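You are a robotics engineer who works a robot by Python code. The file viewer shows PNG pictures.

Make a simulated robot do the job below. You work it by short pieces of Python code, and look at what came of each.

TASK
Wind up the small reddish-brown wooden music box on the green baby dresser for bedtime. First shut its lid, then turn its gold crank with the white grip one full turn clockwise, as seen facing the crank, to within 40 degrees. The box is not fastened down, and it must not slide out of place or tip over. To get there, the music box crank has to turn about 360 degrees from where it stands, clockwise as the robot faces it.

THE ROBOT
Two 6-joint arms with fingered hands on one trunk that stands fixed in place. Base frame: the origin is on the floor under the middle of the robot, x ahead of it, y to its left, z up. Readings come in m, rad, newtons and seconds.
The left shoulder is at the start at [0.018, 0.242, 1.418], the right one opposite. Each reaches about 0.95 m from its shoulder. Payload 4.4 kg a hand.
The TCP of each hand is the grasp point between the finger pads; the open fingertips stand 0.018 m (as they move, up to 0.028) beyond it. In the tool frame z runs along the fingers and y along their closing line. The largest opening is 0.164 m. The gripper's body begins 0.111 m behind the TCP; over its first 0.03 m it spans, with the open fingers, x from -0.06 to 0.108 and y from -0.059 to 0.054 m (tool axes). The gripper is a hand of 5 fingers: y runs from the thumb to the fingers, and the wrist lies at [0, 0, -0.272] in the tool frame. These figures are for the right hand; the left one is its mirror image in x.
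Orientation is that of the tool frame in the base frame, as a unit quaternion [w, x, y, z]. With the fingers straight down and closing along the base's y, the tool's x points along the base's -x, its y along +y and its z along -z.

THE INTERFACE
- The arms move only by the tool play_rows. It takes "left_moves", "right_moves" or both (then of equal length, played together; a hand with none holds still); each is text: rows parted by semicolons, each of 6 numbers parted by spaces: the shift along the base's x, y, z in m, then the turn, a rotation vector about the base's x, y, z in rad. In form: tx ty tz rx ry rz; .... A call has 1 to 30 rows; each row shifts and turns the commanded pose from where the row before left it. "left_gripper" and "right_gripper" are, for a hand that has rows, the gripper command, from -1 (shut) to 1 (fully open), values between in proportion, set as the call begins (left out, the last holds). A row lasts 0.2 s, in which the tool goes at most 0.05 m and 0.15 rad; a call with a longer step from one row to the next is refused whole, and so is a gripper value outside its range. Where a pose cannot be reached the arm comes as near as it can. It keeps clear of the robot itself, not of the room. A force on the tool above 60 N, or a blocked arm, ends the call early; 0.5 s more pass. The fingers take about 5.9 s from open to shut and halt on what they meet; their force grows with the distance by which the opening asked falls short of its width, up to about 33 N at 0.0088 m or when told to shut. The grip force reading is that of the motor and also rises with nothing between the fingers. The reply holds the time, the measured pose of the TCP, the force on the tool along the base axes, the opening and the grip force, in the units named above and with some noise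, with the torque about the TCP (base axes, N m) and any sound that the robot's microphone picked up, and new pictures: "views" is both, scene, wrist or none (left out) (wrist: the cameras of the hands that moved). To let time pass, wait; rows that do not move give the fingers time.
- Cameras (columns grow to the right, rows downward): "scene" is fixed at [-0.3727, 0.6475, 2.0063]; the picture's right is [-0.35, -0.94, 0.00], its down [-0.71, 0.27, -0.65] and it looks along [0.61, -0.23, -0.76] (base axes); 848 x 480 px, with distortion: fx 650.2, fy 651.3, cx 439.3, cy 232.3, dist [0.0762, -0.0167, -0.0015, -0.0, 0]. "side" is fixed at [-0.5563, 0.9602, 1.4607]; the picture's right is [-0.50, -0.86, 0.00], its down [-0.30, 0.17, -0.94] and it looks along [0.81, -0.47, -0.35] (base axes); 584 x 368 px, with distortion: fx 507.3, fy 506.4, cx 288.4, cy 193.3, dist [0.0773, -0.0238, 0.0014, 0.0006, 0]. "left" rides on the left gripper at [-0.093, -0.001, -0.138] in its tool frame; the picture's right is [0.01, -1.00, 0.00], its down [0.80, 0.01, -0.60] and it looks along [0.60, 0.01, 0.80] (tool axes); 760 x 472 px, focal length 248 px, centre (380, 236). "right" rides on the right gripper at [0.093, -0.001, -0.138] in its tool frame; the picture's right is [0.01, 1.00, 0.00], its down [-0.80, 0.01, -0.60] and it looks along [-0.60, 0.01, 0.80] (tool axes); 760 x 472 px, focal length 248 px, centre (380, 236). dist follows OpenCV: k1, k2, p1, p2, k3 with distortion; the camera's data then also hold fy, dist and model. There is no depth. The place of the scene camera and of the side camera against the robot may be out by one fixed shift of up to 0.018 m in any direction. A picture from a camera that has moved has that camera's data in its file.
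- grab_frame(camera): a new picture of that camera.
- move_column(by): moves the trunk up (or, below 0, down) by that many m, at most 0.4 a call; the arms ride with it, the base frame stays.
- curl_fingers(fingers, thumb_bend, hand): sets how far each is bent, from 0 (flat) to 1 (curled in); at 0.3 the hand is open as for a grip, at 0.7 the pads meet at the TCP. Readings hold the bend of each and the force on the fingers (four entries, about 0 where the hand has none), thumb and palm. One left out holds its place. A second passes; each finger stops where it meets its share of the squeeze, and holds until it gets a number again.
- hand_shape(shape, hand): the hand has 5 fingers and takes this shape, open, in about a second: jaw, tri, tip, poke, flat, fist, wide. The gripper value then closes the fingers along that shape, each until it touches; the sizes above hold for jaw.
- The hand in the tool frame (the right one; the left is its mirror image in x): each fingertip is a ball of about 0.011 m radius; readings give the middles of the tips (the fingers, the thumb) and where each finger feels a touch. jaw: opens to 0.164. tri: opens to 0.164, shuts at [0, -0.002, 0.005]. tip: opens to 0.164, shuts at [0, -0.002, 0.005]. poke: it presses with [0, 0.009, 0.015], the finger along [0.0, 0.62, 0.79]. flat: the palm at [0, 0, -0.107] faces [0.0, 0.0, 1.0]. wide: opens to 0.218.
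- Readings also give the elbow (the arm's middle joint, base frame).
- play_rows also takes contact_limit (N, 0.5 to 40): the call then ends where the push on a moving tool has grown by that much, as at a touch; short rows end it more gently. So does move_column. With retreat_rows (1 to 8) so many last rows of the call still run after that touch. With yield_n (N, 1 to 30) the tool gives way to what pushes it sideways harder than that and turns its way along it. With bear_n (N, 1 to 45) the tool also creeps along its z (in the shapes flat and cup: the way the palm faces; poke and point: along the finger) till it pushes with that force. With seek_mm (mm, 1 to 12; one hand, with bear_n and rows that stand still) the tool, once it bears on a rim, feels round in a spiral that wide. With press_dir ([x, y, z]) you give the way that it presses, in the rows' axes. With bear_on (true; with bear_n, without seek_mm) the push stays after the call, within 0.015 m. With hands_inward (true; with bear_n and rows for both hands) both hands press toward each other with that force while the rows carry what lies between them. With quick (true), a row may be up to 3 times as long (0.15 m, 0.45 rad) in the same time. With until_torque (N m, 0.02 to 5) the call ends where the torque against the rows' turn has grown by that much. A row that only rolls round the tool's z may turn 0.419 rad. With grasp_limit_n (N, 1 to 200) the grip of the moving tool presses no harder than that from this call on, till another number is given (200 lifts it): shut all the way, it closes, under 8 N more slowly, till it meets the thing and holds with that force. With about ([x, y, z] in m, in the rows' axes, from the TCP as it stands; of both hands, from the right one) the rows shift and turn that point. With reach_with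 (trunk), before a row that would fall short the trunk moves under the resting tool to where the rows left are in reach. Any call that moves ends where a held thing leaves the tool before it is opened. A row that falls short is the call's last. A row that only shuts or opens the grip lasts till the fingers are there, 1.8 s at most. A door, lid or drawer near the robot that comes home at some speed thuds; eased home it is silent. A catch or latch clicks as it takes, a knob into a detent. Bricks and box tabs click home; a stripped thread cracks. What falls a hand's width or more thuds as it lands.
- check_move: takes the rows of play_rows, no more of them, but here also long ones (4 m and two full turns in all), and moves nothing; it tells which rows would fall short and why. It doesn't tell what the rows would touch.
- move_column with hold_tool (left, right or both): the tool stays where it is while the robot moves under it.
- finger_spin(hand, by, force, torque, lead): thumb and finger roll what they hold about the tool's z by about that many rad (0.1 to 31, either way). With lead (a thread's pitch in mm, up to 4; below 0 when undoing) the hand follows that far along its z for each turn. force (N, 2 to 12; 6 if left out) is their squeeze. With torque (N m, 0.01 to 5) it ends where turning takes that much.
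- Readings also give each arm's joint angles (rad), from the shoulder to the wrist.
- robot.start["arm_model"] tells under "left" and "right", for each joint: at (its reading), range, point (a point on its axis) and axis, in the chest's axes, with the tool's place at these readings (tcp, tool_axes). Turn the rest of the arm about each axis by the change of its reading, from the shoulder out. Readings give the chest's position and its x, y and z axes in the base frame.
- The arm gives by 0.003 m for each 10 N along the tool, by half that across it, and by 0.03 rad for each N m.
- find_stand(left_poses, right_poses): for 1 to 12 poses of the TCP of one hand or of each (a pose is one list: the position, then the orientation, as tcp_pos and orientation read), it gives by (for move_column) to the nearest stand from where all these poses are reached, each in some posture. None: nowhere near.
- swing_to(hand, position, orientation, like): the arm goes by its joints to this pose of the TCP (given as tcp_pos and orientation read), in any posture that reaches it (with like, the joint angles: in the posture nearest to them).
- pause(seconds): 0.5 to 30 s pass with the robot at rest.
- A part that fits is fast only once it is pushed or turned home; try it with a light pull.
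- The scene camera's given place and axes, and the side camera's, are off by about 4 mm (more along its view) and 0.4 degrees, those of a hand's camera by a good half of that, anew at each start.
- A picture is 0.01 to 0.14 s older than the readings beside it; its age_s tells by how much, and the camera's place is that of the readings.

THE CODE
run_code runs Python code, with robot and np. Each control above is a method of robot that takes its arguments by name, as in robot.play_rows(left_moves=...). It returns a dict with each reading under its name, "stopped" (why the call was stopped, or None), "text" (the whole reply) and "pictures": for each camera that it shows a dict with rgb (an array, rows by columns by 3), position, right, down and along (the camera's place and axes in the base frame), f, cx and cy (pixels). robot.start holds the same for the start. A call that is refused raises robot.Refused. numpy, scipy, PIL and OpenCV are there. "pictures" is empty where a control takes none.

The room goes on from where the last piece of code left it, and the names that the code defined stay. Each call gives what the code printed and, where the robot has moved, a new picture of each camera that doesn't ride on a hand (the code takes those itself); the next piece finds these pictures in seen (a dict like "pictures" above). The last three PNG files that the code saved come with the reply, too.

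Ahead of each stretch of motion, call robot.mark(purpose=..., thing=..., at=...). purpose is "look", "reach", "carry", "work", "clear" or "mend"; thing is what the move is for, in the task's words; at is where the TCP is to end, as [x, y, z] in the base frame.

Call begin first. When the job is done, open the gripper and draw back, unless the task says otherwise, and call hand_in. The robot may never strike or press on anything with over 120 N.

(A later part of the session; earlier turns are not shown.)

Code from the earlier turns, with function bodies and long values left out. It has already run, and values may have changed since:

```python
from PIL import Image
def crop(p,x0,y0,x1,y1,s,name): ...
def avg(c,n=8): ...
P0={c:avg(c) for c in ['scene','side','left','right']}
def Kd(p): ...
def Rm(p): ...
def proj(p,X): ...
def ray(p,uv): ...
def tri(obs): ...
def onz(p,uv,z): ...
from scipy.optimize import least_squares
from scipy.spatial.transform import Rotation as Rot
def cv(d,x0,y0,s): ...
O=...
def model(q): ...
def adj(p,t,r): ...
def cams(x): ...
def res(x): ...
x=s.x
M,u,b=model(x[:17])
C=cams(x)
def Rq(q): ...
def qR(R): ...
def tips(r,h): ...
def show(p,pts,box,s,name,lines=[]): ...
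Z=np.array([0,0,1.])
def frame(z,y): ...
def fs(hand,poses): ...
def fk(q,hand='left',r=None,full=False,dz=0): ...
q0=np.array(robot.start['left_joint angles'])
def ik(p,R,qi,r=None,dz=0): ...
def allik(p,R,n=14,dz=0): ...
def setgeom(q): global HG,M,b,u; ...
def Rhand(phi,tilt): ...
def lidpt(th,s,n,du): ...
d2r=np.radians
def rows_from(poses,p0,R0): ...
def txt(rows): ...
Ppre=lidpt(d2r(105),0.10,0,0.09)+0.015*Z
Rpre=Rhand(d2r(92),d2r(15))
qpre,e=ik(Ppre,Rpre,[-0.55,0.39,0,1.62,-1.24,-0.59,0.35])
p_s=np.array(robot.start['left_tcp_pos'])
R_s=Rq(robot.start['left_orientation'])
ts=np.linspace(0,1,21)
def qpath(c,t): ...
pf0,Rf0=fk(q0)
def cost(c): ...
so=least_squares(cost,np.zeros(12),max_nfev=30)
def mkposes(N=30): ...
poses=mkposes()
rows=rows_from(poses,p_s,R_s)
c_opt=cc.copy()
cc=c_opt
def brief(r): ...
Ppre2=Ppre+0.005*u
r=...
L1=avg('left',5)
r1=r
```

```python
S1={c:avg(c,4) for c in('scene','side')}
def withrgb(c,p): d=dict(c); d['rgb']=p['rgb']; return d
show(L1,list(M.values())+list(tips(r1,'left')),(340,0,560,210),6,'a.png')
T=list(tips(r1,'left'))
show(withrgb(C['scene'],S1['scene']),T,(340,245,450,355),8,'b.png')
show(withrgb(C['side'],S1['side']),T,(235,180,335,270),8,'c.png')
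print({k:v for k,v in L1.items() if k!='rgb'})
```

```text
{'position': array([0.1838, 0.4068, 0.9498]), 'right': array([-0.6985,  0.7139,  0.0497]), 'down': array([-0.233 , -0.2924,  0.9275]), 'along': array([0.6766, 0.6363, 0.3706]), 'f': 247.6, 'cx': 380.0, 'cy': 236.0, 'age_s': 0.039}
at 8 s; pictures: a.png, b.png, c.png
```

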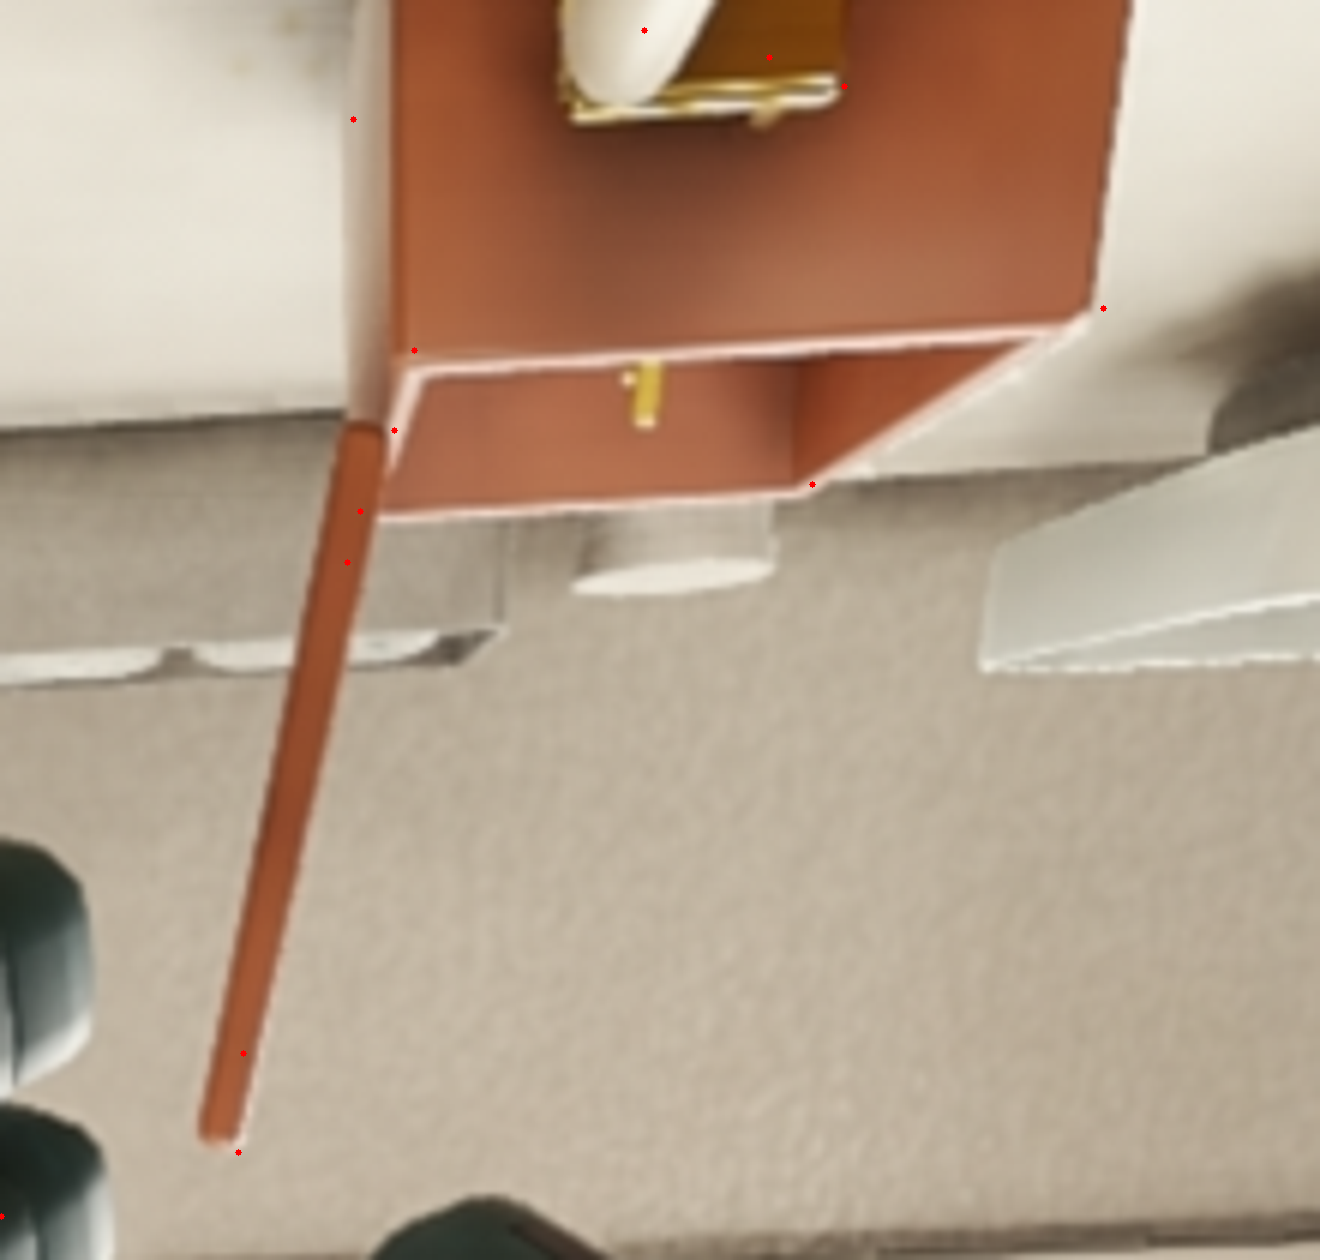

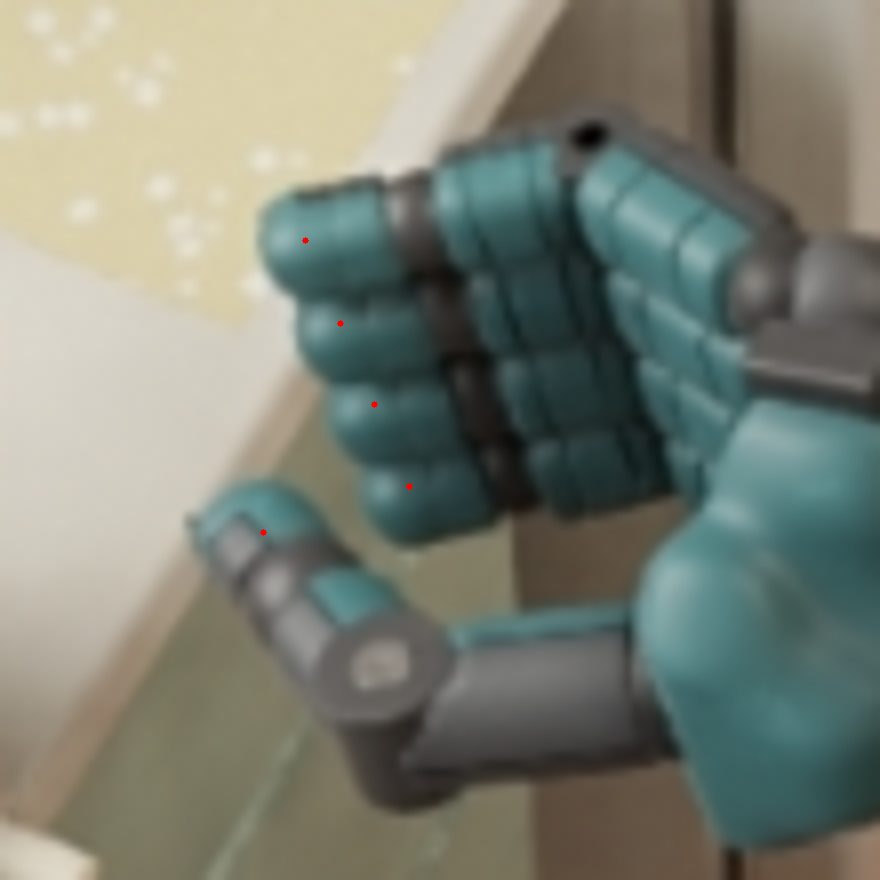

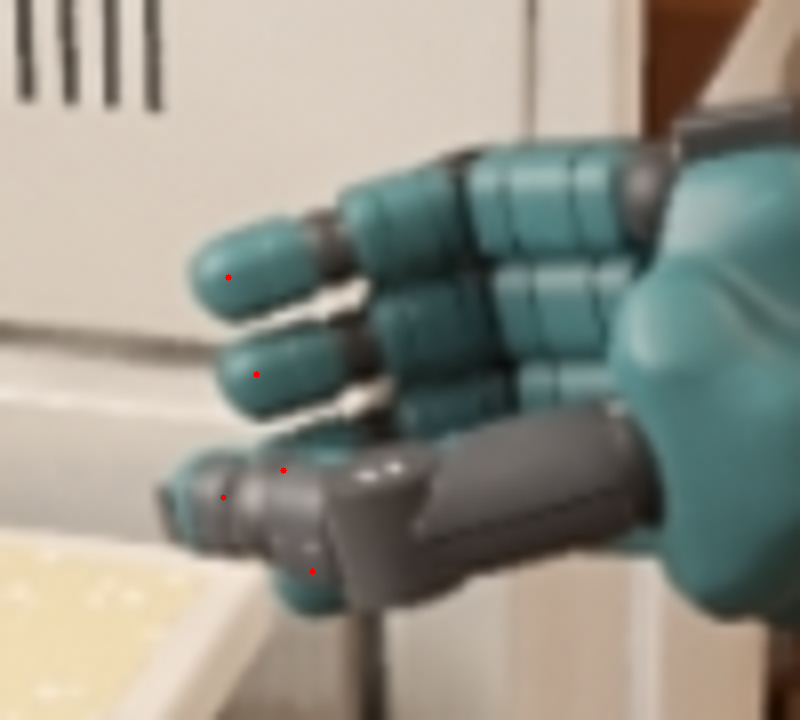

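```python
O1=cv(dict(BTR=(398,357),FTR=(1091,311),FTL=(808,496),LBR=(384,428),LTR=(238,1144),GB=(625,42)),340,0,6)
def adjloc(p,t,r):
    Rc=Rm(p).T; return adj(p,Rc@t,Rc@r)
def cams(x):
    sh=x[17:20]
    return {'scene':adj(P0['scene'],sh+x[20:23],x[23:26]),'side':adj(P0['side'],sh+x[26:29],x[29:32]),'left':adjloc(P0['left'],x[32:35],x[35:38]),'l1':adjloc(L1,x[32:35],x[35:38])}
O['l1']=O1
T1=tips(r1,'left')
extra=[('scene',T1[0],np.array([340+308/8,245+243/8])),('side',T1[0],np.array([235+234/8,180+277/8])),('side',T1[1],np.array([235+259/8,180+376/8]))]
if T1[0][2]<T1[3][2]: extra=[(c,T1[3-i],uv) for (c,_,uv),i in zip(extra,(0,0,1))]
def res2(x):
    C=cams(x); return np.r_[res(x),np.concatenate([(proj(C[c],X)[0]-uv)/0.9 for c,X,uv in extra])]
s=least_squares(res2,np.r_[x[:17],np.zeros(21)],loss='soft_l1'); x=s.x
print(dict(zip('cx,cy,z0,yaw,W,D,H,la,L,hg,hb,sz,sx,gx,gz,g0,g1'.split(','),[float(v) for v in np.round(x[:17],4)])),np.degrees(x[3]),np.degrees(x[7]))
print(x[17:].reshape(-1,3), np.sqrt(np.mean(s.fun**2)))
setgeom(x[:17]); C=cams(x)
for k in M: print(k,M[k], np.round(proj(C['l1'],M[k])[0]-O1[k],1) if k in O1 else '')
la=x[7]; A=np.eye(2)-np.array([[np.cos(la),np.sin(la)],[-np.sin(la),np.cos(la)]]); print('hinge',np.linalg.solve(A,[x[10],x[9]]))
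```

```text
{'cx': 0.3546, 'cy': 0.6798, 'z0': 0.8196, 'yaw': 3.9266, 'W': 0.1177, 'D': 0.098, 'H': 0.0676, 'la': 1.8242, 'L': 0.1078, 'hg': 0.0088, 'hb': 0.0026, 'sz': 0.0362, 'sx': 0.0019, 'gx': 0.0216, 'gz': 0.0398, 'g0': 0.0169, 'g1': 0.0456} 224.97696925112854 104.52000317285554
[[-0.0003  0.0062 -0.0032]
 [-0.0002  0.0004 -0.0007]
 [-0.0016  0.      0.0014]
 [ 0.0002  0.0003  0.0002]
 [ 0.0004 -0.0024 -0.0009]
 [ 0.0003  0.0011 -0.0006]
 [ 0.0079 -0.0021 -0.0013]] 0.7602081780656116
FTL [0.3616 0.756  0.8872] [-0.2 -0.8]
FTR [0.2784 0.6729 0.8872] [-0.2  0.3]
FBL [0.3616 0.756  0.8196] 
FBR [0.2784 0.6729 0.8196] 
BTL [0.4309 0.6867 0.8872] 
BTR [0.3477 0.6036 0.8872] [ 0.4 -0.2]
BBL [0.4309 0.6867 0.8196] 
BBR [0.3477 0.6036 0.8196] 
LBL [0.4327 0.6849 0.896 ] 
LTL [0.4518 0.6658 1.0004] 
LBR [0.3495 0.6017 0.896 ] [-0.   0.1]
LTR [0.3686 0.5826 1.0004] [-0.4  0.4]
S [0.3144 0.6369 0.8558] 
GB [0.3164 0.6109 0.8595] [ 0.3 -0.1]
GE [0.2961 0.5907 0.8595] 
hinge [0.0047 0.0034]
at 8 s; pictures: none, as the robot has not moved
```

```python
HG=M['BTR']+0.0047*b+0.0034*Z
cur=[Ppre2.copy(),Rpre.copy()]
def play(poses,check=True,**kw):
    rr=rows_from(poses,*cur)
    assert np.linalg.norm(rr[:,:3],axis=1).max()<0.05 and np.linalg.norm(rr[:,3:],axis=1).max()<0.15
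    if check:
        t=robot.check_move(left_moves=txt(rr))['text']
        assert t.startswith('every row'),t
    r=robot.play_rows(left_moves=txt(rr),**kw)
    if r['stopped'] is None: cur[:]=[poses[-1][0].copy(),poses[-1][1].copy()]
    else: cur[:]=[np.array(r['left_tcp_pos']),Rq(r['left_orientation'])]
    print('\n'.join(l for l in r['text'].split('\n') if not l.startswith(('right_','chest axes','trunk','left_elbow','left_shape')))); print('aim',poses[-1][0]); return r
def sm(t): t=np.clip(t,0,1); return 3*t*t-2*t**3
def line(A,B,n,e=0.7):
    rv=Rot.from_matrix(B[1]@A[1].T).as_rotvec(); out=[]
    for t in np.linspace(0,1,n+1)[1:]:
        t=(1-e)*t+e*sm(t); out.append((A[0]+(B[0]-A[0])*t,Rot.from_rotvec(rv*t).as_matrix()@A[1]))
    return out
TH=np.array([0,-0.0235,0.003])
def lidpose(th):
    R=Rhand(d2r(th*92/104.5),d2r(15)); st=0.098+0.022*sm((62-th)/42)
    return lidpt(d2r(th),st,-0.0205,-0.010)-R@TH,R
arc1=[lidpose(104.5-(104.5-45)*(0.4*t+0.6*sm(t))) for t in np.linspace(0,1,15)[1:]]
arc2=[lidpose(t) for t in np.linspace(45,-3,8)[1:]]
ins=line(cur,lidpose(104.5),8)
print(robot.check_move(left_moves=txt(rows_from(ins+arc1+arc2,*cur)))['text'])
robot.mark(purpose='reach',thing='music box lid',at=[float(v) for v in ins[-1][0]])
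r=play(ins)
L2=robot.grab_frame(camera='left')['pictures']['left']
if r['stopped'] is None and max(r['left_finger forces'])<0.6:
    robot.mark(purpose='work',thing='music box lid',at=[float(v) for v in lidpose(0)[0]])
    r=play(arc1,left_gripper=-0.78)
L3=avg('left',4); S3={c:avg(c,4) for c in('scene','side')}; r3=r
Image.fromarray(np.vstack([L2['rgb'],L3['rgb']])).save('a.png')
BX=[M[k] for k in M if k[0] in 'FBSG']
show(withrgb(C['scene'],S3['scene']),BX,(230,250,390,410),6,'b.png')
show(withrgb(C['side'],S3['side']),BX,(125,200,285,360),6,'c.png')
```

```text
every row is in reach
left fingertips at the last pose, as now bent (base frame): [[0.314, 0.674, 0.911], [0.294, 0.694, 0.909], [0.274, 0.713, 0.908], [0.253, 0.734, 0.907], [0.274, 0.69, 0.859]]
clock: 10.3
left_tcp_pos: [0.3755, 0.5848, 0.991]
left_orientation: [-0.245, 0.739, 0.291, 0.557]
left_wrist_force: [-0.2, -0.7, 0.6]
left_moment: [0.0, 0.0, 0.0]
left_grip_width: 0.0273
left_grasp_force: 0.0
left_bend: [0.64, 0.63]
left_finger forces: [0.0, 0.0, 0.0, 0.1, 0.0, 0.0]
left_fingertips: [[-0.0436, 0.0247, 0.0059], [-0.0138, 0.0242, 0.0059], [0.0145, 0.0238, 0.0061], [0.0424, 0.0239, 0.0065], [-0.0004, -0.0272, 0.0029]]
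left_joint angles: [-0.513, 0.473, 0.0, 1.972, -0.887, -0.81, -0.098]
left joints allow a turn about the tool's z of: [2.793, -2.967]
chest position: [0.0066, 0.0021, 1.4176]
aim [0.3758 0.5852 0.9906]
clock: 13.5
left_tcp_pos: [0.3056, 0.6617, 0.9702]
left_orientation: [0.028, 0.536, 0.587, 0.606]
left_wrist_force: [0.1, 0.3, 0.1]
left_moment: [0.02, -0.03, 0.0]
left_grip_width: 0.0171
left_grasp_force: 0.0
left_bend: [0.65, 0.66]
left_finger forces: [0.1, 0.0, 0.1, 0.0, 0.0, 0.0]
left_fingertips: [[-0.0437, 0.0209, 0.0076], [-0.0136, 0.0205, 0.0072], [0.0139, 0.0212, 0.0073], [0.0425, 0.0209, 0.0068], [-0.0001, -0.0222, 0.0035]]
left_joint angles: [-0.665, 0.688, 0.0, 1.852, -0.981, -0.738, 1.213]
left joints allow a turn about the tool's z of: [4.189, -1.745]
chest position: [0.0054, 0.0024, 1.4173]
aim [0.3067 0.6612 0.9693]
at 14 s; pictures: scene, side, a.png, b.png, c.png
```

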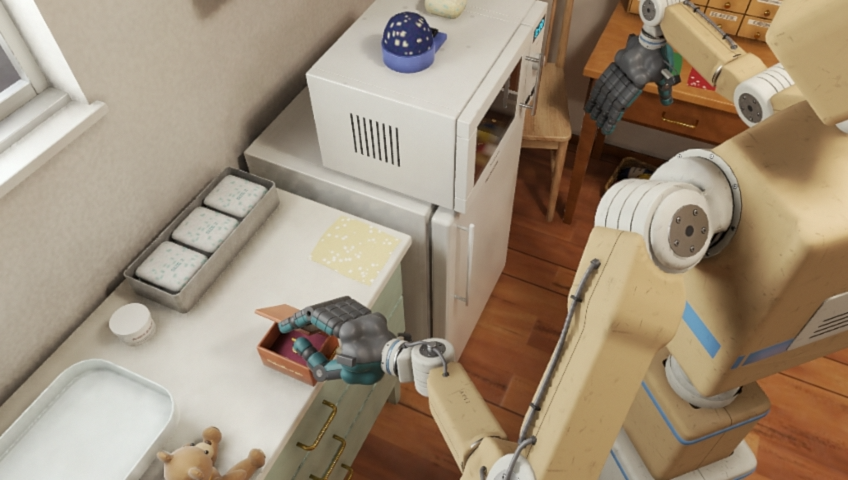

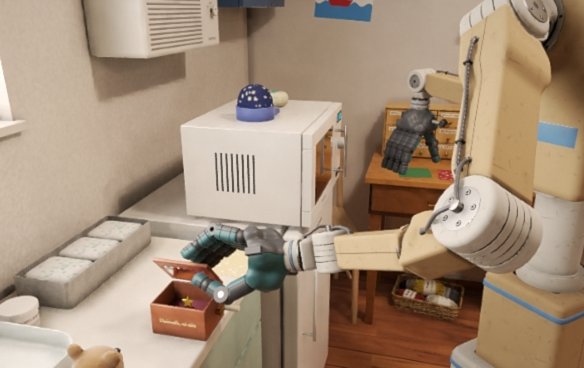

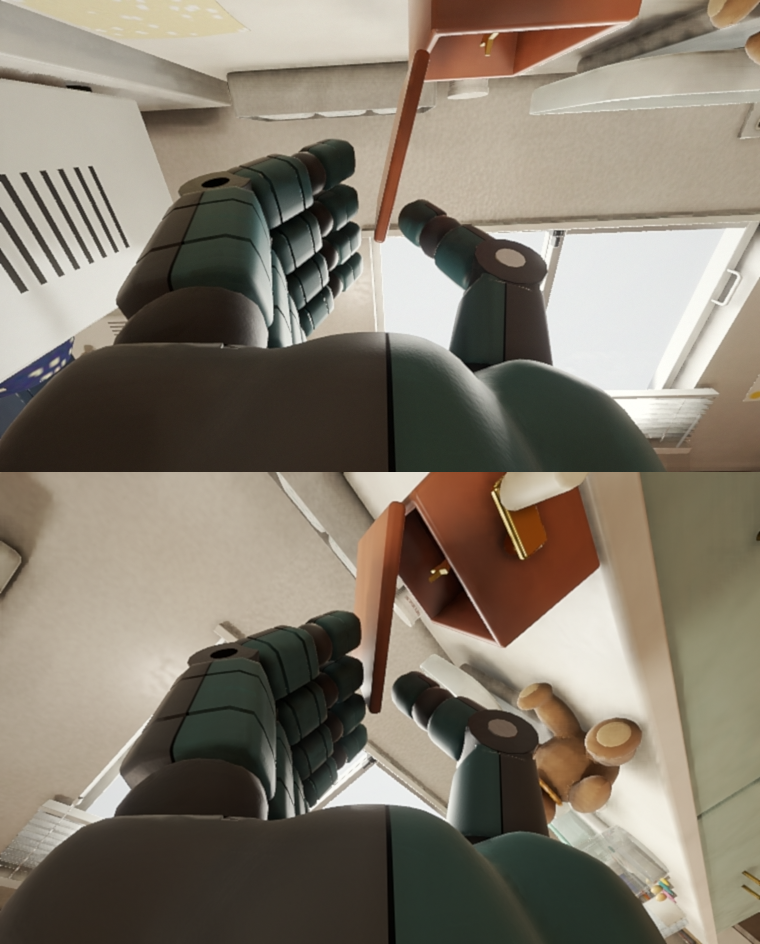

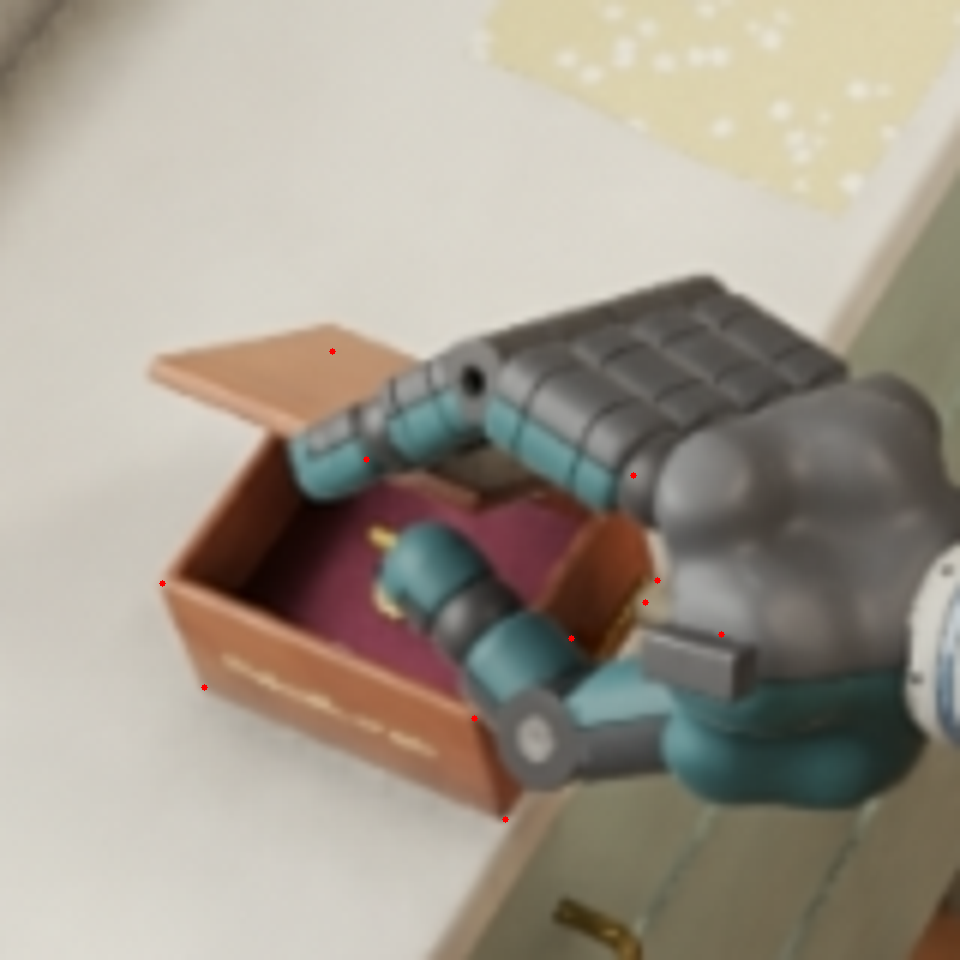

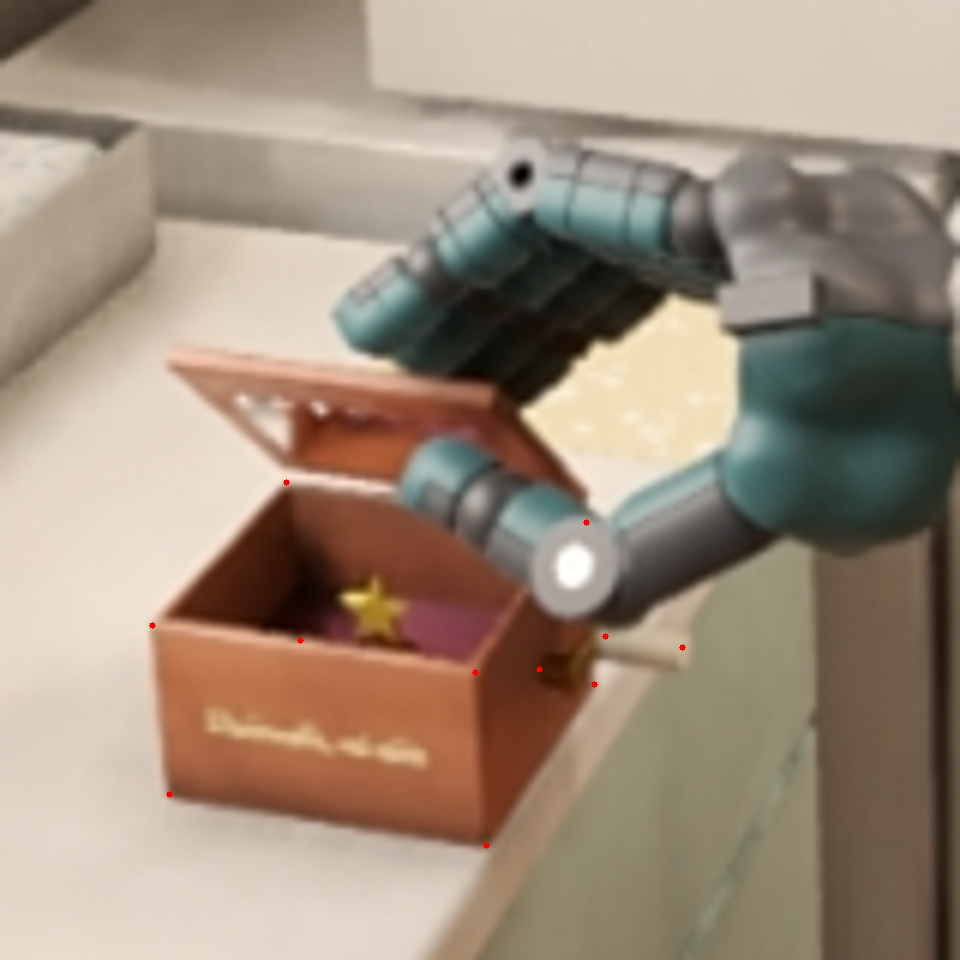

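```python
C3=adjloc(L3,x[32:35],x[35:38])
def onu(p,uv,du):
    o,v=ray(p,uv); return o+v*((M['BTR']@u+du-o@u)/(v@u))
def loc(X): d=np.array(X)-(M['FBR']+M['BBR'])/2; return np.array([d@u,d@b,d@Z])
X=onu(C3,(375.5,240.5),0)-HG; th=np.arctan2(X@Z,-X@b); print(np.degrees(th),np.linalg.norm(X))
def lidc(X,th): d=X-HG; return np.array([d@(-b*np.cos(th)+Z*np.sin(th)),d@(b*np.sin(th)+Z*np.cos(th)),d@u])
for t in tips(r3,'left'): print(lidc(t,th))
F=np.array(r3['left_fingertips'])
for a in (0,-2,-3,-4):
    p,R=lidpose(a); print(a,[lidc(t,0) for t in p+F@R.T])
show(C3,BX+[lidpt(th,.1125,0,0),HG]+list(tips(r3,'left')),(340,0,640,260),4,'a.png')
```

```text
48.9862169593108 0.11309483152845518
[ 0.0687  0.0218 -0.0155]
[ 0.0979  0.0162 -0.0201]
[ 0.1246  0.0121 -0.025 ]
[ 0.1524  0.0068 -0.0293]
[ 0.1057 -0.0269 -0.0102]
0 [array([ 0.0763,  0.0212, -0.0259]), array([ 0.1064,  0.0209, -0.0254]), array([ 0.1339,  0.0216, -0.0257]), array([ 0.1625,  0.0214, -0.0252]), array([ 0.1199, -0.0194, -0.0108])]
-2 [array([ 0.0769,  0.0183, -0.0263]), array([ 0.107 ,  0.0171, -0.0255]), array([ 0.1345,  0.017 , -0.0256]), array([ 0.1631,  0.0159, -0.0248]), array([ 0.1192, -0.0235, -0.0108])]
-3 [array([ 0.0772,  0.0168, -0.0264]), array([ 0.1072,  0.0152, -0.0256]), array([ 0.1347,  0.0146, -0.0255]), array([ 0.1633,  0.0132, -0.0246]), array([ 0.1187, -0.0256, -0.0108])]
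-4 [array([ 0.0774,  0.0154, -0.0266]), array([ 0.1074,  0.0133, -0.0256]), array([ 0.1349,  0.0123, -0.0255]), array([ 0.1634,  0.0105, -0.0245]), array([ 0.1183, -0.0277, -0.0108])]
at 14 s; pictures: a.png
```

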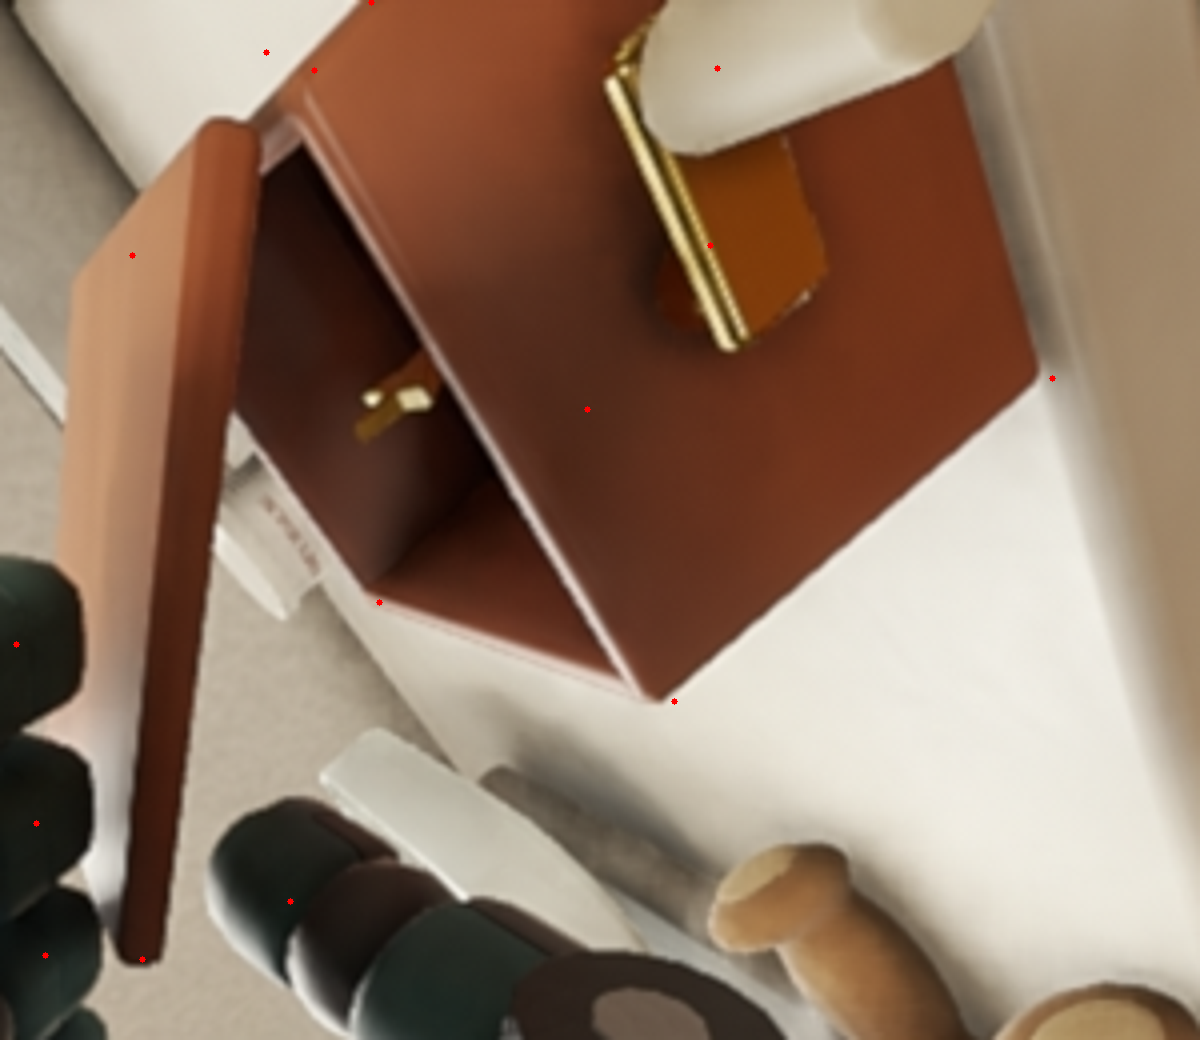

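```python
robot.mark(purpose='work',thing='music box lid',at=[float(v) for v in lidpose(-3)[0]])
r=play([lidpose(45-45*(0.4*t+0.6*sm(t))) for t in np.linspace(0,1,13)[1:]])
if r['stopped'] is None:
    r=play([lidpose(a) for a in (-0.9,-1.7,-2.3,-2.7,-3.0,-3.3,-3.6,-3.9,-4.2)],contact_limit=2.5)
L4=avg('left',4); S4={c:avg(c,4) for c in('scene','side')}; r4=r
C4=adjloc(L4,x[32:35],x[35:38])
show(C4,BX,(300,0,600,260),4,'a.png')
show(withrgb(C['scene'],S4['scene']),BX,(230,250,390,410),6,'b.png')
show(withrgb(C['side'],S4['side']),BX,(125,200,285,360),6,'c.png')
```

```text
clock: 16.2
left_tcp_pos: [0.2748, 0.6933, 0.8939]
left_orientation: [0.233, 0.303, 0.734, 0.562]
left_wrist_force: [0.4, 0.2, 0.4]
left_moment: [0.0, 0.03, 0.0]
left_grip_width: 0.0171
left_grasp_force: 0.1
left_bend: [0.65, 0.66]
left_finger forces: [0.0, 0.1, 0.0, 0.0, 0.1, 0.0]
left_fingertips: [[-0.0437, 0.0209, 0.0076], [-0.0136, 0.0205, 0.0072], [0.0139, 0.0212, 0.0073], [0.0425, 0.0209, 0.0068], [-0.0001, -0.0222, 0.0035]]
left_joint angles: [-0.606, 0.606, 0.0, 1.536, -1.353, -0.609, 2.279]
left joints allow a turn about the tool's z of: [5.236, -0.698]
chest position: [0.0054, 0.0025, 1.4173]
aim [0.2755 0.6944 0.8936]
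clock: 17.6
left_tcp_pos: [0.2748, 0.6955, 0.8904]
left_orientation: [0.245, 0.289, 0.738, 0.558]
left_wrist_force: [-0.4, -0.2, 1.6]
left_moment: [0.0, -0.03, -0.02]
left_grip_width: 0.0174
left_grasp_force: 0.1
left_bend: [0.65, 0.66]
left_finger forces: [0.1, 1.4, 0.0, 0.0, 0.1, 0.0]
left_fingertips: [[-0.0437, 0.0209, 0.0076], [-0.0136, 0.0205, 0.0072], [0.0139, 0.0212, 0.0073], [0.0425, 0.0209, 0.0068], [-0.0001, -0.0222, 0.0035]]
left_touch: [-, [-0.0135, 0.0106, 0.0085], -, -, -]
left_joint angles: [-0.597, 0.599, 0.0, 1.517, -1.377, -0.606, 2.334]
left joints allow a turn about the tool's z of: [5.236, -0.698]
chest position: [0.0054, 0.0021, 1.4173]
stopped in row 5 (left hand): the force on the tool changed by as much as was asked; the commanded pose now lies on the row's line, as far along as the tool got
aim [0.2757 0.6942 0.8848]
at 18 s; pictures: scene, side, a.png, b.png, c.png
```

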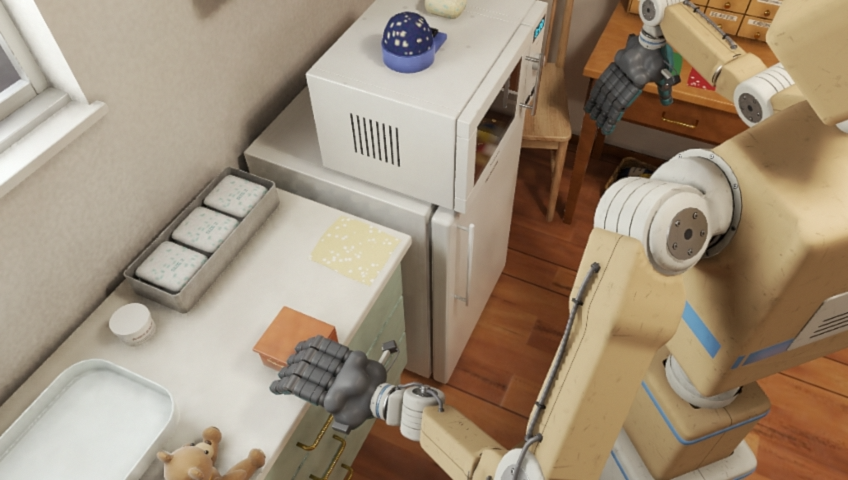

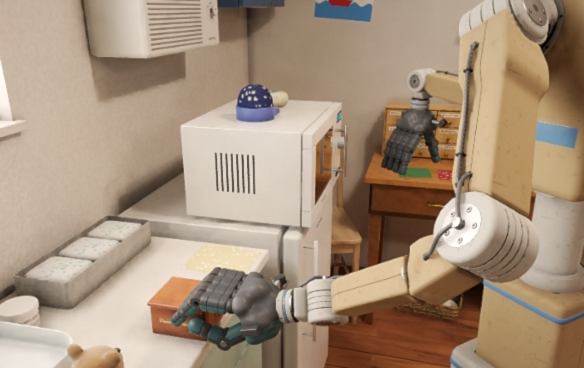

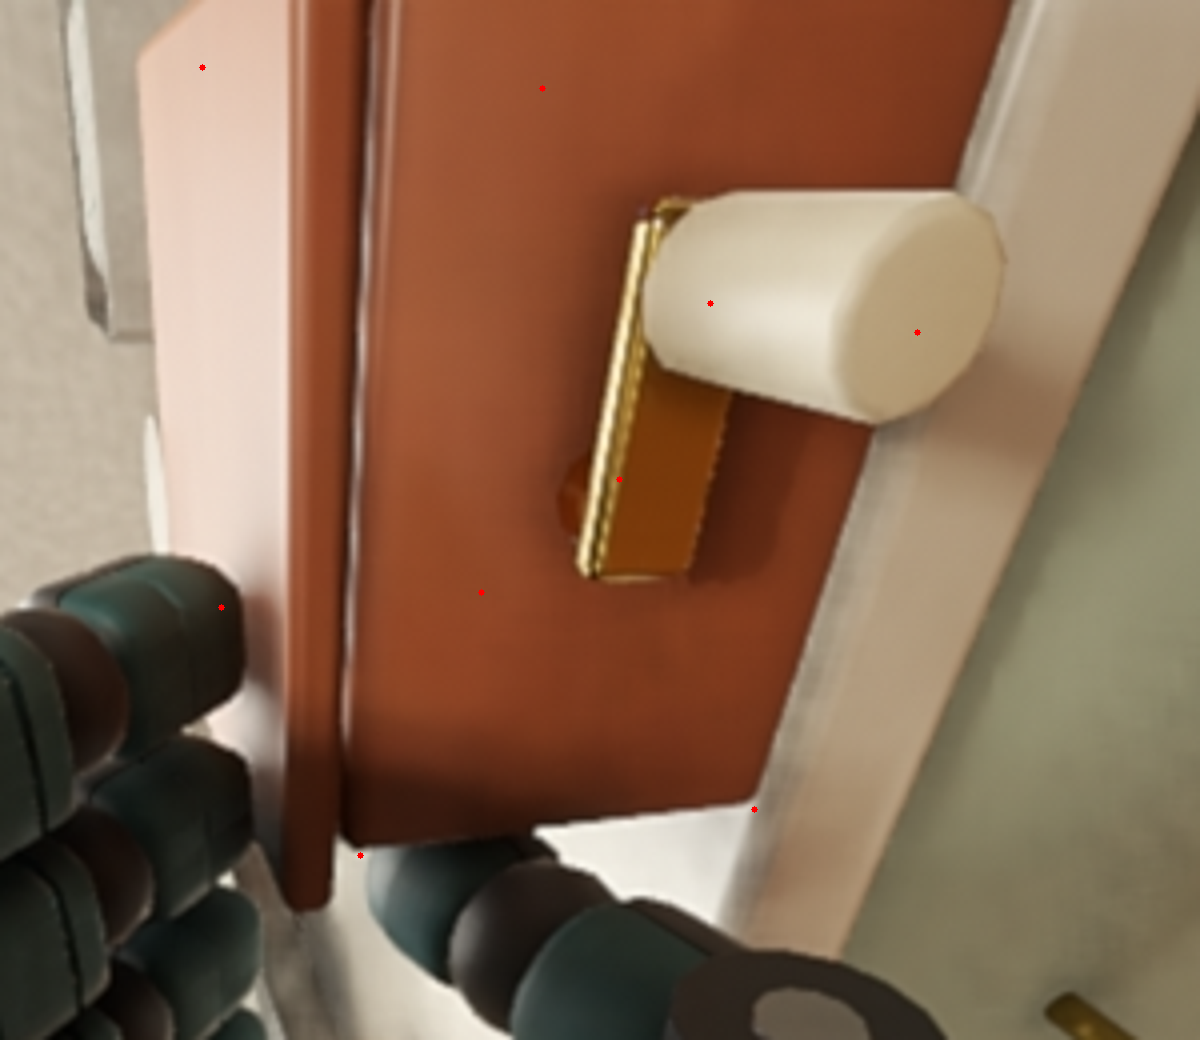

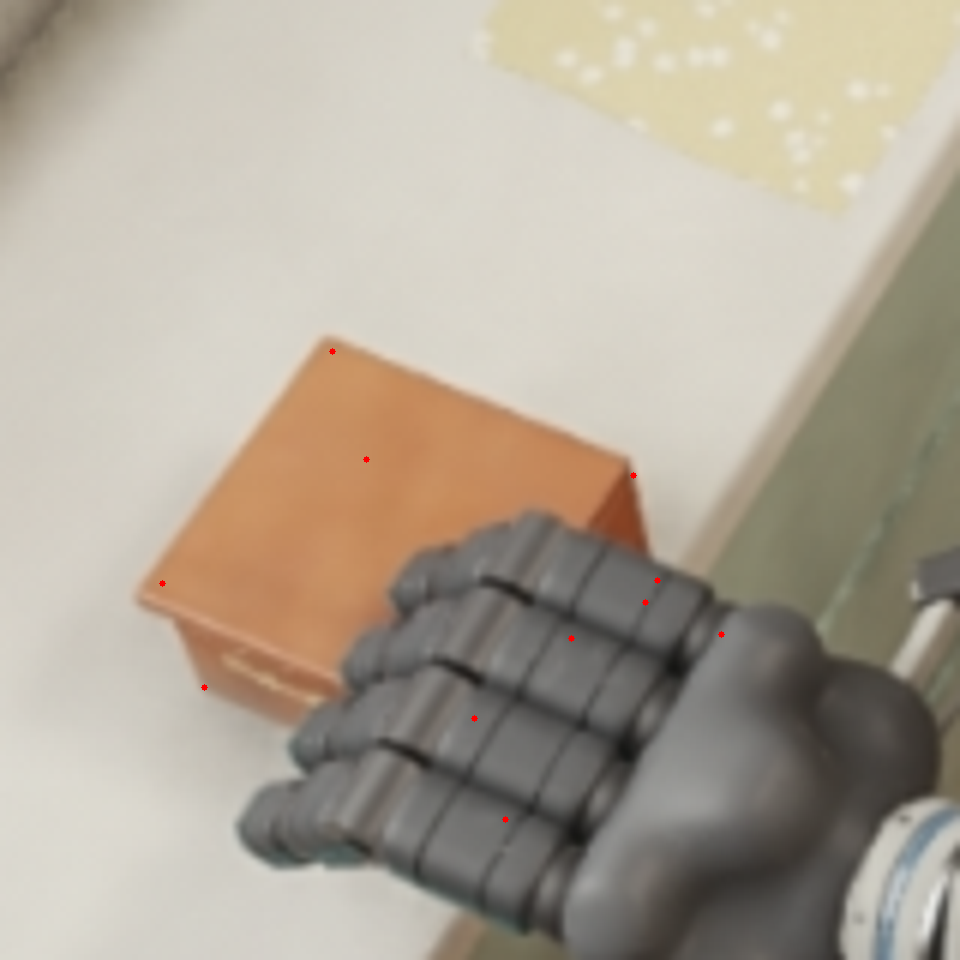

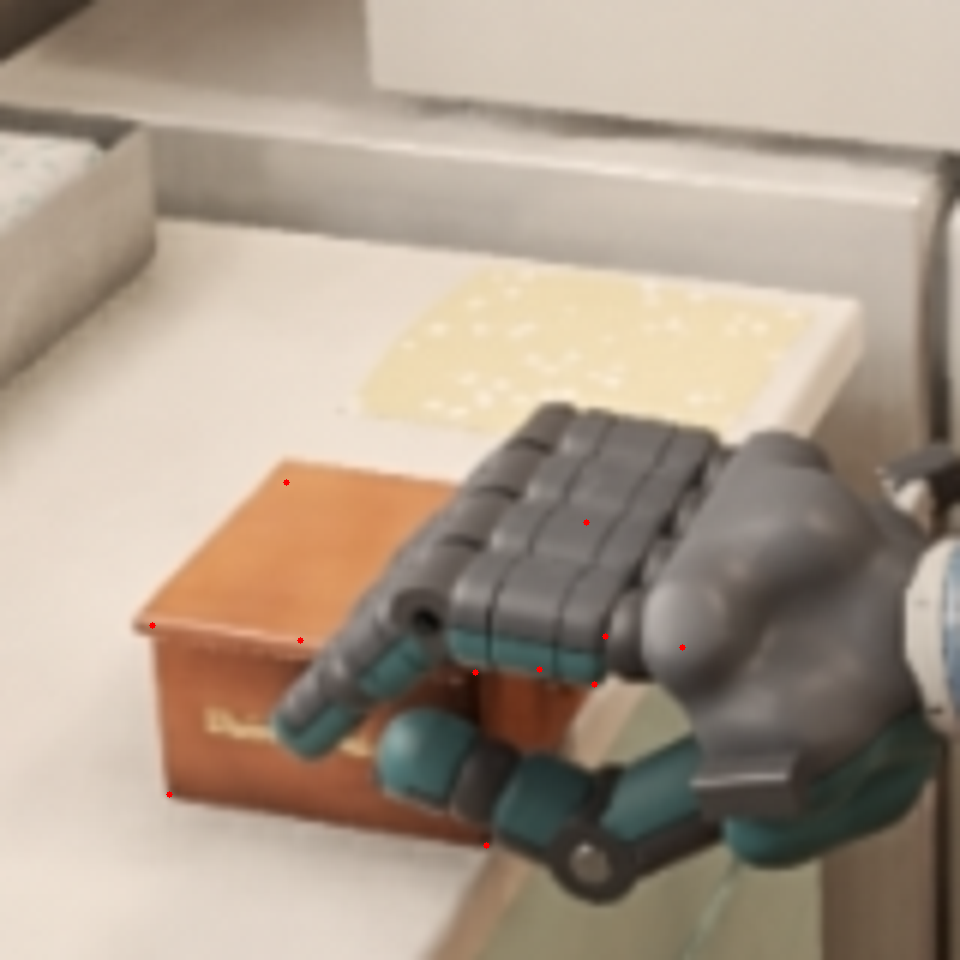

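```python
def pts(l,x0,y0,s): return [np.array([x0+a/s,y0+c/s]) for a,c in l]
E4=pts([(950,191),(985,208),(1005,258),(995,320),(960,380),(915,412),(875,423),(843,400),(832,350),(850,280),(895,220)],300,0,4)
B4=pts([(735,193),(690,215),(655,255),(643,305),(660,360)],300,0,4)
H4=pts([(585,455),(565,475),(557,500),(565,530),(577,545)],300,0,4)
B3=pts([(665,10),(645,50),(640,90),(660,135),(695,155)],340,0,4)
E3=pts([(860,20),(880,58),(920,68),(960,50),(990,15)],340,0,4)
H3=pts([(668,250),(658,285),(670,320),(700,332)],340,0,4)
def circ(sets,init,fixu=None):
    def f(v):
        du=v[0] if fixu is None else fixu
        return np.array([np.linalg.norm(loc(onu(c,uv,du))[1:]-v[1:3])-v[3] for c,l in sets for uv in l]+[(v[0]-init[0])*0.1])*1000
    s=least_squares(f,init); return s.x,np.abs(s.fun).max()
print('end',circ([(C4,E4),(C3,E3)],[0.045,0.022,0.04,0.008]))
print('end4',[circ([(C4,E4)],[k,0.022,0.04,0.008],k)[0] for k in (0.043,0.045,0.047)])
print('base',circ([(C4,B4),(C3,B3)],[0.017,0.022,0.04,0.008]))
print('base4',[circ([(C4,B4)],[k,0.022,0.04,0.008],k)[0] for k in (0.014,0.016,0.018)])
print('shaft',circ([(C4,H4),(C3,H3)],[0.0,0.0,0.037,0.006],0.0))
for du in (0.012,0.014,0.016):
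    print(du,[loc(onu(C4,uv,du)) for uv in pts([(603,577),(692,574),(664,203),(728,400)],300,0,4)],[loc(onu(C3,uv,du)) for uv in pts([(748,340),(828,272),(622,60)],340,0,4)])
print('box',[loc(onu(C4,uv,0)) for uv in pts([(345,850),(755,800),(1012,0),(368,0)],300,0,4)])
print('box',[loc(onu(C3,uv,0)) for uv in pts([(655,706),(1042,376),(300,70)],340,0,4)])
print('edge',[loc(onz(C4,uv,0.8196)) for uv in pts([(1040,0),(745,880)],300,0,4)], [loc(onz(C['scene'],a,0.8196)) for a in [(262,479),(411,237)]])
print('handle',[loc(tri([(C['scene'],np.array(a,float)),(C['left'],np.array(c,float))])[0]) for a,c in [((334,408),(185+1065/8,50+490/8)),((311,448),(185+738/8,50+862/8))]])
```

```text
end (array([0.0445, 0.0226, 0.0396, 0.0077]), np.float64(1.000756792196543))
end4 [array([0.043 , 0.0226, 0.0379, 0.0076]), array([0.045 , 0.0227, 0.0397, 0.0074]), array([0.047 , 0.0229, 0.0415, 0.0072])]
base (array([0.016 , 0.0225, 0.0396, 0.0076]), np.float64(0.5354531577188388))
base4 [array([0.014 , 0.0226, 0.0378, 0.0077]), array([0.016 , 0.0227, 0.0391, 0.0076]), array([0.018 , 0.0228, 0.0404, 0.0075])]
shaft (array([ 0.    , -0.0002,  0.0383,  0.0062]), np.float64(0.5511495017658207))
0.012 [array([ 0.012 , -0.0063,  0.043 ]), array([ 0.012 , -0.0065,  0.0309]), array([0.012 , 0.0295, 0.0441]), array([0.012 , 0.0123, 0.0317])] [array([ 0.012 , -0.0062,  0.0444]), array([ 0.012 , -0.0067,  0.0329]), array([0.012 , 0.0282, 0.045 ])]
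0.014 [array([ 0.014 , -0.0057,  0.0442]), array([ 0.014 , -0.0059,  0.0323]), array([0.014 , 0.0295, 0.0453]), array([0.014 , 0.0126, 0.0331])] [array([ 0.014 , -0.0053,  0.0458]), array([ 0.014 , -0.0058,  0.0344]), array([0.014 , 0.0285, 0.0463])]
0.016 [array([ 0.016 , -0.0051,  0.0454]), array([ 0.016 , -0.0053,  0.0337]), array([0.016 , 0.0295, 0.0464]), array([0.016 , 0.0129, 0.0344])] [array([ 0.016 , -0.0044,  0.0471]), array([ 0.016 , -0.0049,  0.036 ]), array([0.016 , 0.0289, 0.0476])]
box [array([-0.    , -0.0479,  0.07  ]), array([-0.    , -0.0473,  0.0004]), array([-0.    ,  0.048 ,  0.0003]), array([-0.    ,  0.0439,  0.0716])]
box [array([-0.    , -0.0473,  0.0704]), array([-0.    , -0.0475,  0.0013]), array([-0.    ,  0.05  ,  0.0688])]
edge [array([ 0.0035,  0.0476, -0.    ]), array([ 0.0031, -0.061 , -0.    ])] [array([ 0.0111, -0.2398, -0.    ]), array([ 0.0043,  0.3755, -0.    ])]
handle [array([ 0.0015,  0.0247, -0.2403]), array([ 0.0182, -0.121 , -0.1238])]
at 18 s; pictures: none, as the robot has not moved
```

```python
O0=(M['FBR']+M['BBR'])/2; AX=O0+0.038*Z
Rc=Rhand(0,d2r(20)); THc=np.array([0,-0.060,0.0033])
def thumbat(a,rho=0.0305,du=0.034): return AX+du*u+rho*(b*np.cos(d2r(a))-Z*np.sin(d2r(a)))
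def cpose(a,rho=0.0305,du=0.034): return thumbat(a,rho,du)-Rc@THc,Rc
Pe=cpose(-62,0.033,0.035)[0]; Pa=cur[0].copy(); Ra=cur[1].copy()
ctrl=[Pa,Pa+0.075*u+0.008*Z-0.003*b,Pe+0.03*u-0.03*b+0.012*Z,Pe]
rvv=Rot.from_matrix(Rc@Ra.T).as_rotvec(); poses=[]
for i,t in enumerate(np.linspace(0,1,15)[1:]):
    t=0.4*t+0.6*sm(t); p=sum(w*c for w,c in zip([(1-t)**3,3*t*(1-t)**2,3*t*t*(1-t),t**3],ctrl)); R=Rot.from_rotvec(rvv*sm(t)).as_matrix()@Ra
    poses.append((p,R)); print(i,loc(p+R@[0,-0.022,0.0035]),loc(p+R@THc))
robot.mark(purpose='reach',thing='white grip of the gold crank',at=[float(v) for v in Pe])
r=play(poses,left_gripper=0.1)
def look(r,extra=[]):
    L=avg('left',4); S={c:avg(c,4) for c in('scene','side')}; Cc=adjloc(L,x[32:35],x[35:38])
    T=list(tips(r,'left')); print('thumb',loc(T[4])-loc(AX),'finger',loc(T[1]))
    B=[M[k] for k in M if k[0] in 'FB']+[AX]
    show(Cc,B+T+extra,(300,40,660,340),3,'a.png')
    show(withrgb(C['scene'],S['scene']),B,(230,250,390,410),6,'b.png')
    show(withrgb(C['side'],S['side']),B,(125,200,285,360),6,'c.png')
    return Cc,S
C5,S5=look(r); r5=r
```

```text
0 [-0.0031 -0.0668  0.0497] [ 0.0068 -0.0652  0.0131]
1 [ 0.0071 -0.0661  0.0519] [ 0.0171 -0.0646  0.0153]
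2 [ 0.0179 -0.0641  0.0556] [ 0.0281 -0.0627  0.019 ]
3 [ 0.028  -0.0603  0.0609] [ 0.0384 -0.059   0.0243]
4 [ 0.0362 -0.0546  0.0676] [ 0.0469 -0.0534  0.0311]
5 [ 0.0418 -0.047   0.0752] [ 0.053  -0.046   0.0389]
6 [ 0.0447 -0.038   0.0832] [ 0.0563 -0.0372  0.047 ]
7 [ 0.0449 -0.0281  0.0906] [ 0.0569 -0.0275  0.0546]
8 [ 0.0428 -0.0181  0.0968] [ 0.0552 -0.0177  0.0609]
9 [ 0.039  -0.0085  0.1012] [ 0.0517 -0.0083  0.0654]
10 [ 0.0343 -0.0001  0.1037] [ 0.0473 -0.      0.068 ]
11 [0.0295 0.0068 0.1044] [0.0426 0.0068 0.0687]
12 [0.0251 0.012  0.1038] [0.0383 0.012  0.0682]
13 [0.0218 0.0155 0.1028] [0.035  0.0155 0.0671]
clock: 20.9
left_tcp_pos: [0.312, 0.6149, 0.9422]
left_orientation: [0.221, 0.311, 0.757, 0.53]
left_wrist_force: [-0.3, -0.7, 0.2]
left_moment: [0.0, -0.01, -0.01]
left_grip_width: 0.0894
left_grasp_force: 0.1
left_bend: [0.48, 0.48]
left_finger forces: [0.1, 0.1, 0.0, 0.0, 0.0, 0.0]
left_fingertips: [[-0.0429, 0.0566, 0.0067], [-0.0142, 0.0553, 0.007], [0.0141, 0.0562, 0.006], [0.0435, 0.0553, 0.0069], [0.0003, -0.0591, 0.0038]]
left_joint angles: [-0.642, 0.552, 0.0, 1.904, -0.895, -0.724, 1.695]
left joints allow a turn about the tool's z of: [4.538, -1.222]
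chest position: [0.0056, 0.002, 1.4173]
aim [0.3115 0.6148 0.9443]
thumb [0.0337 0.0158 0.0277] finger [-0.0082  0.0296  0.1723]
at 21 s; pictures: scene, side, a.png, b.png, c.png
```

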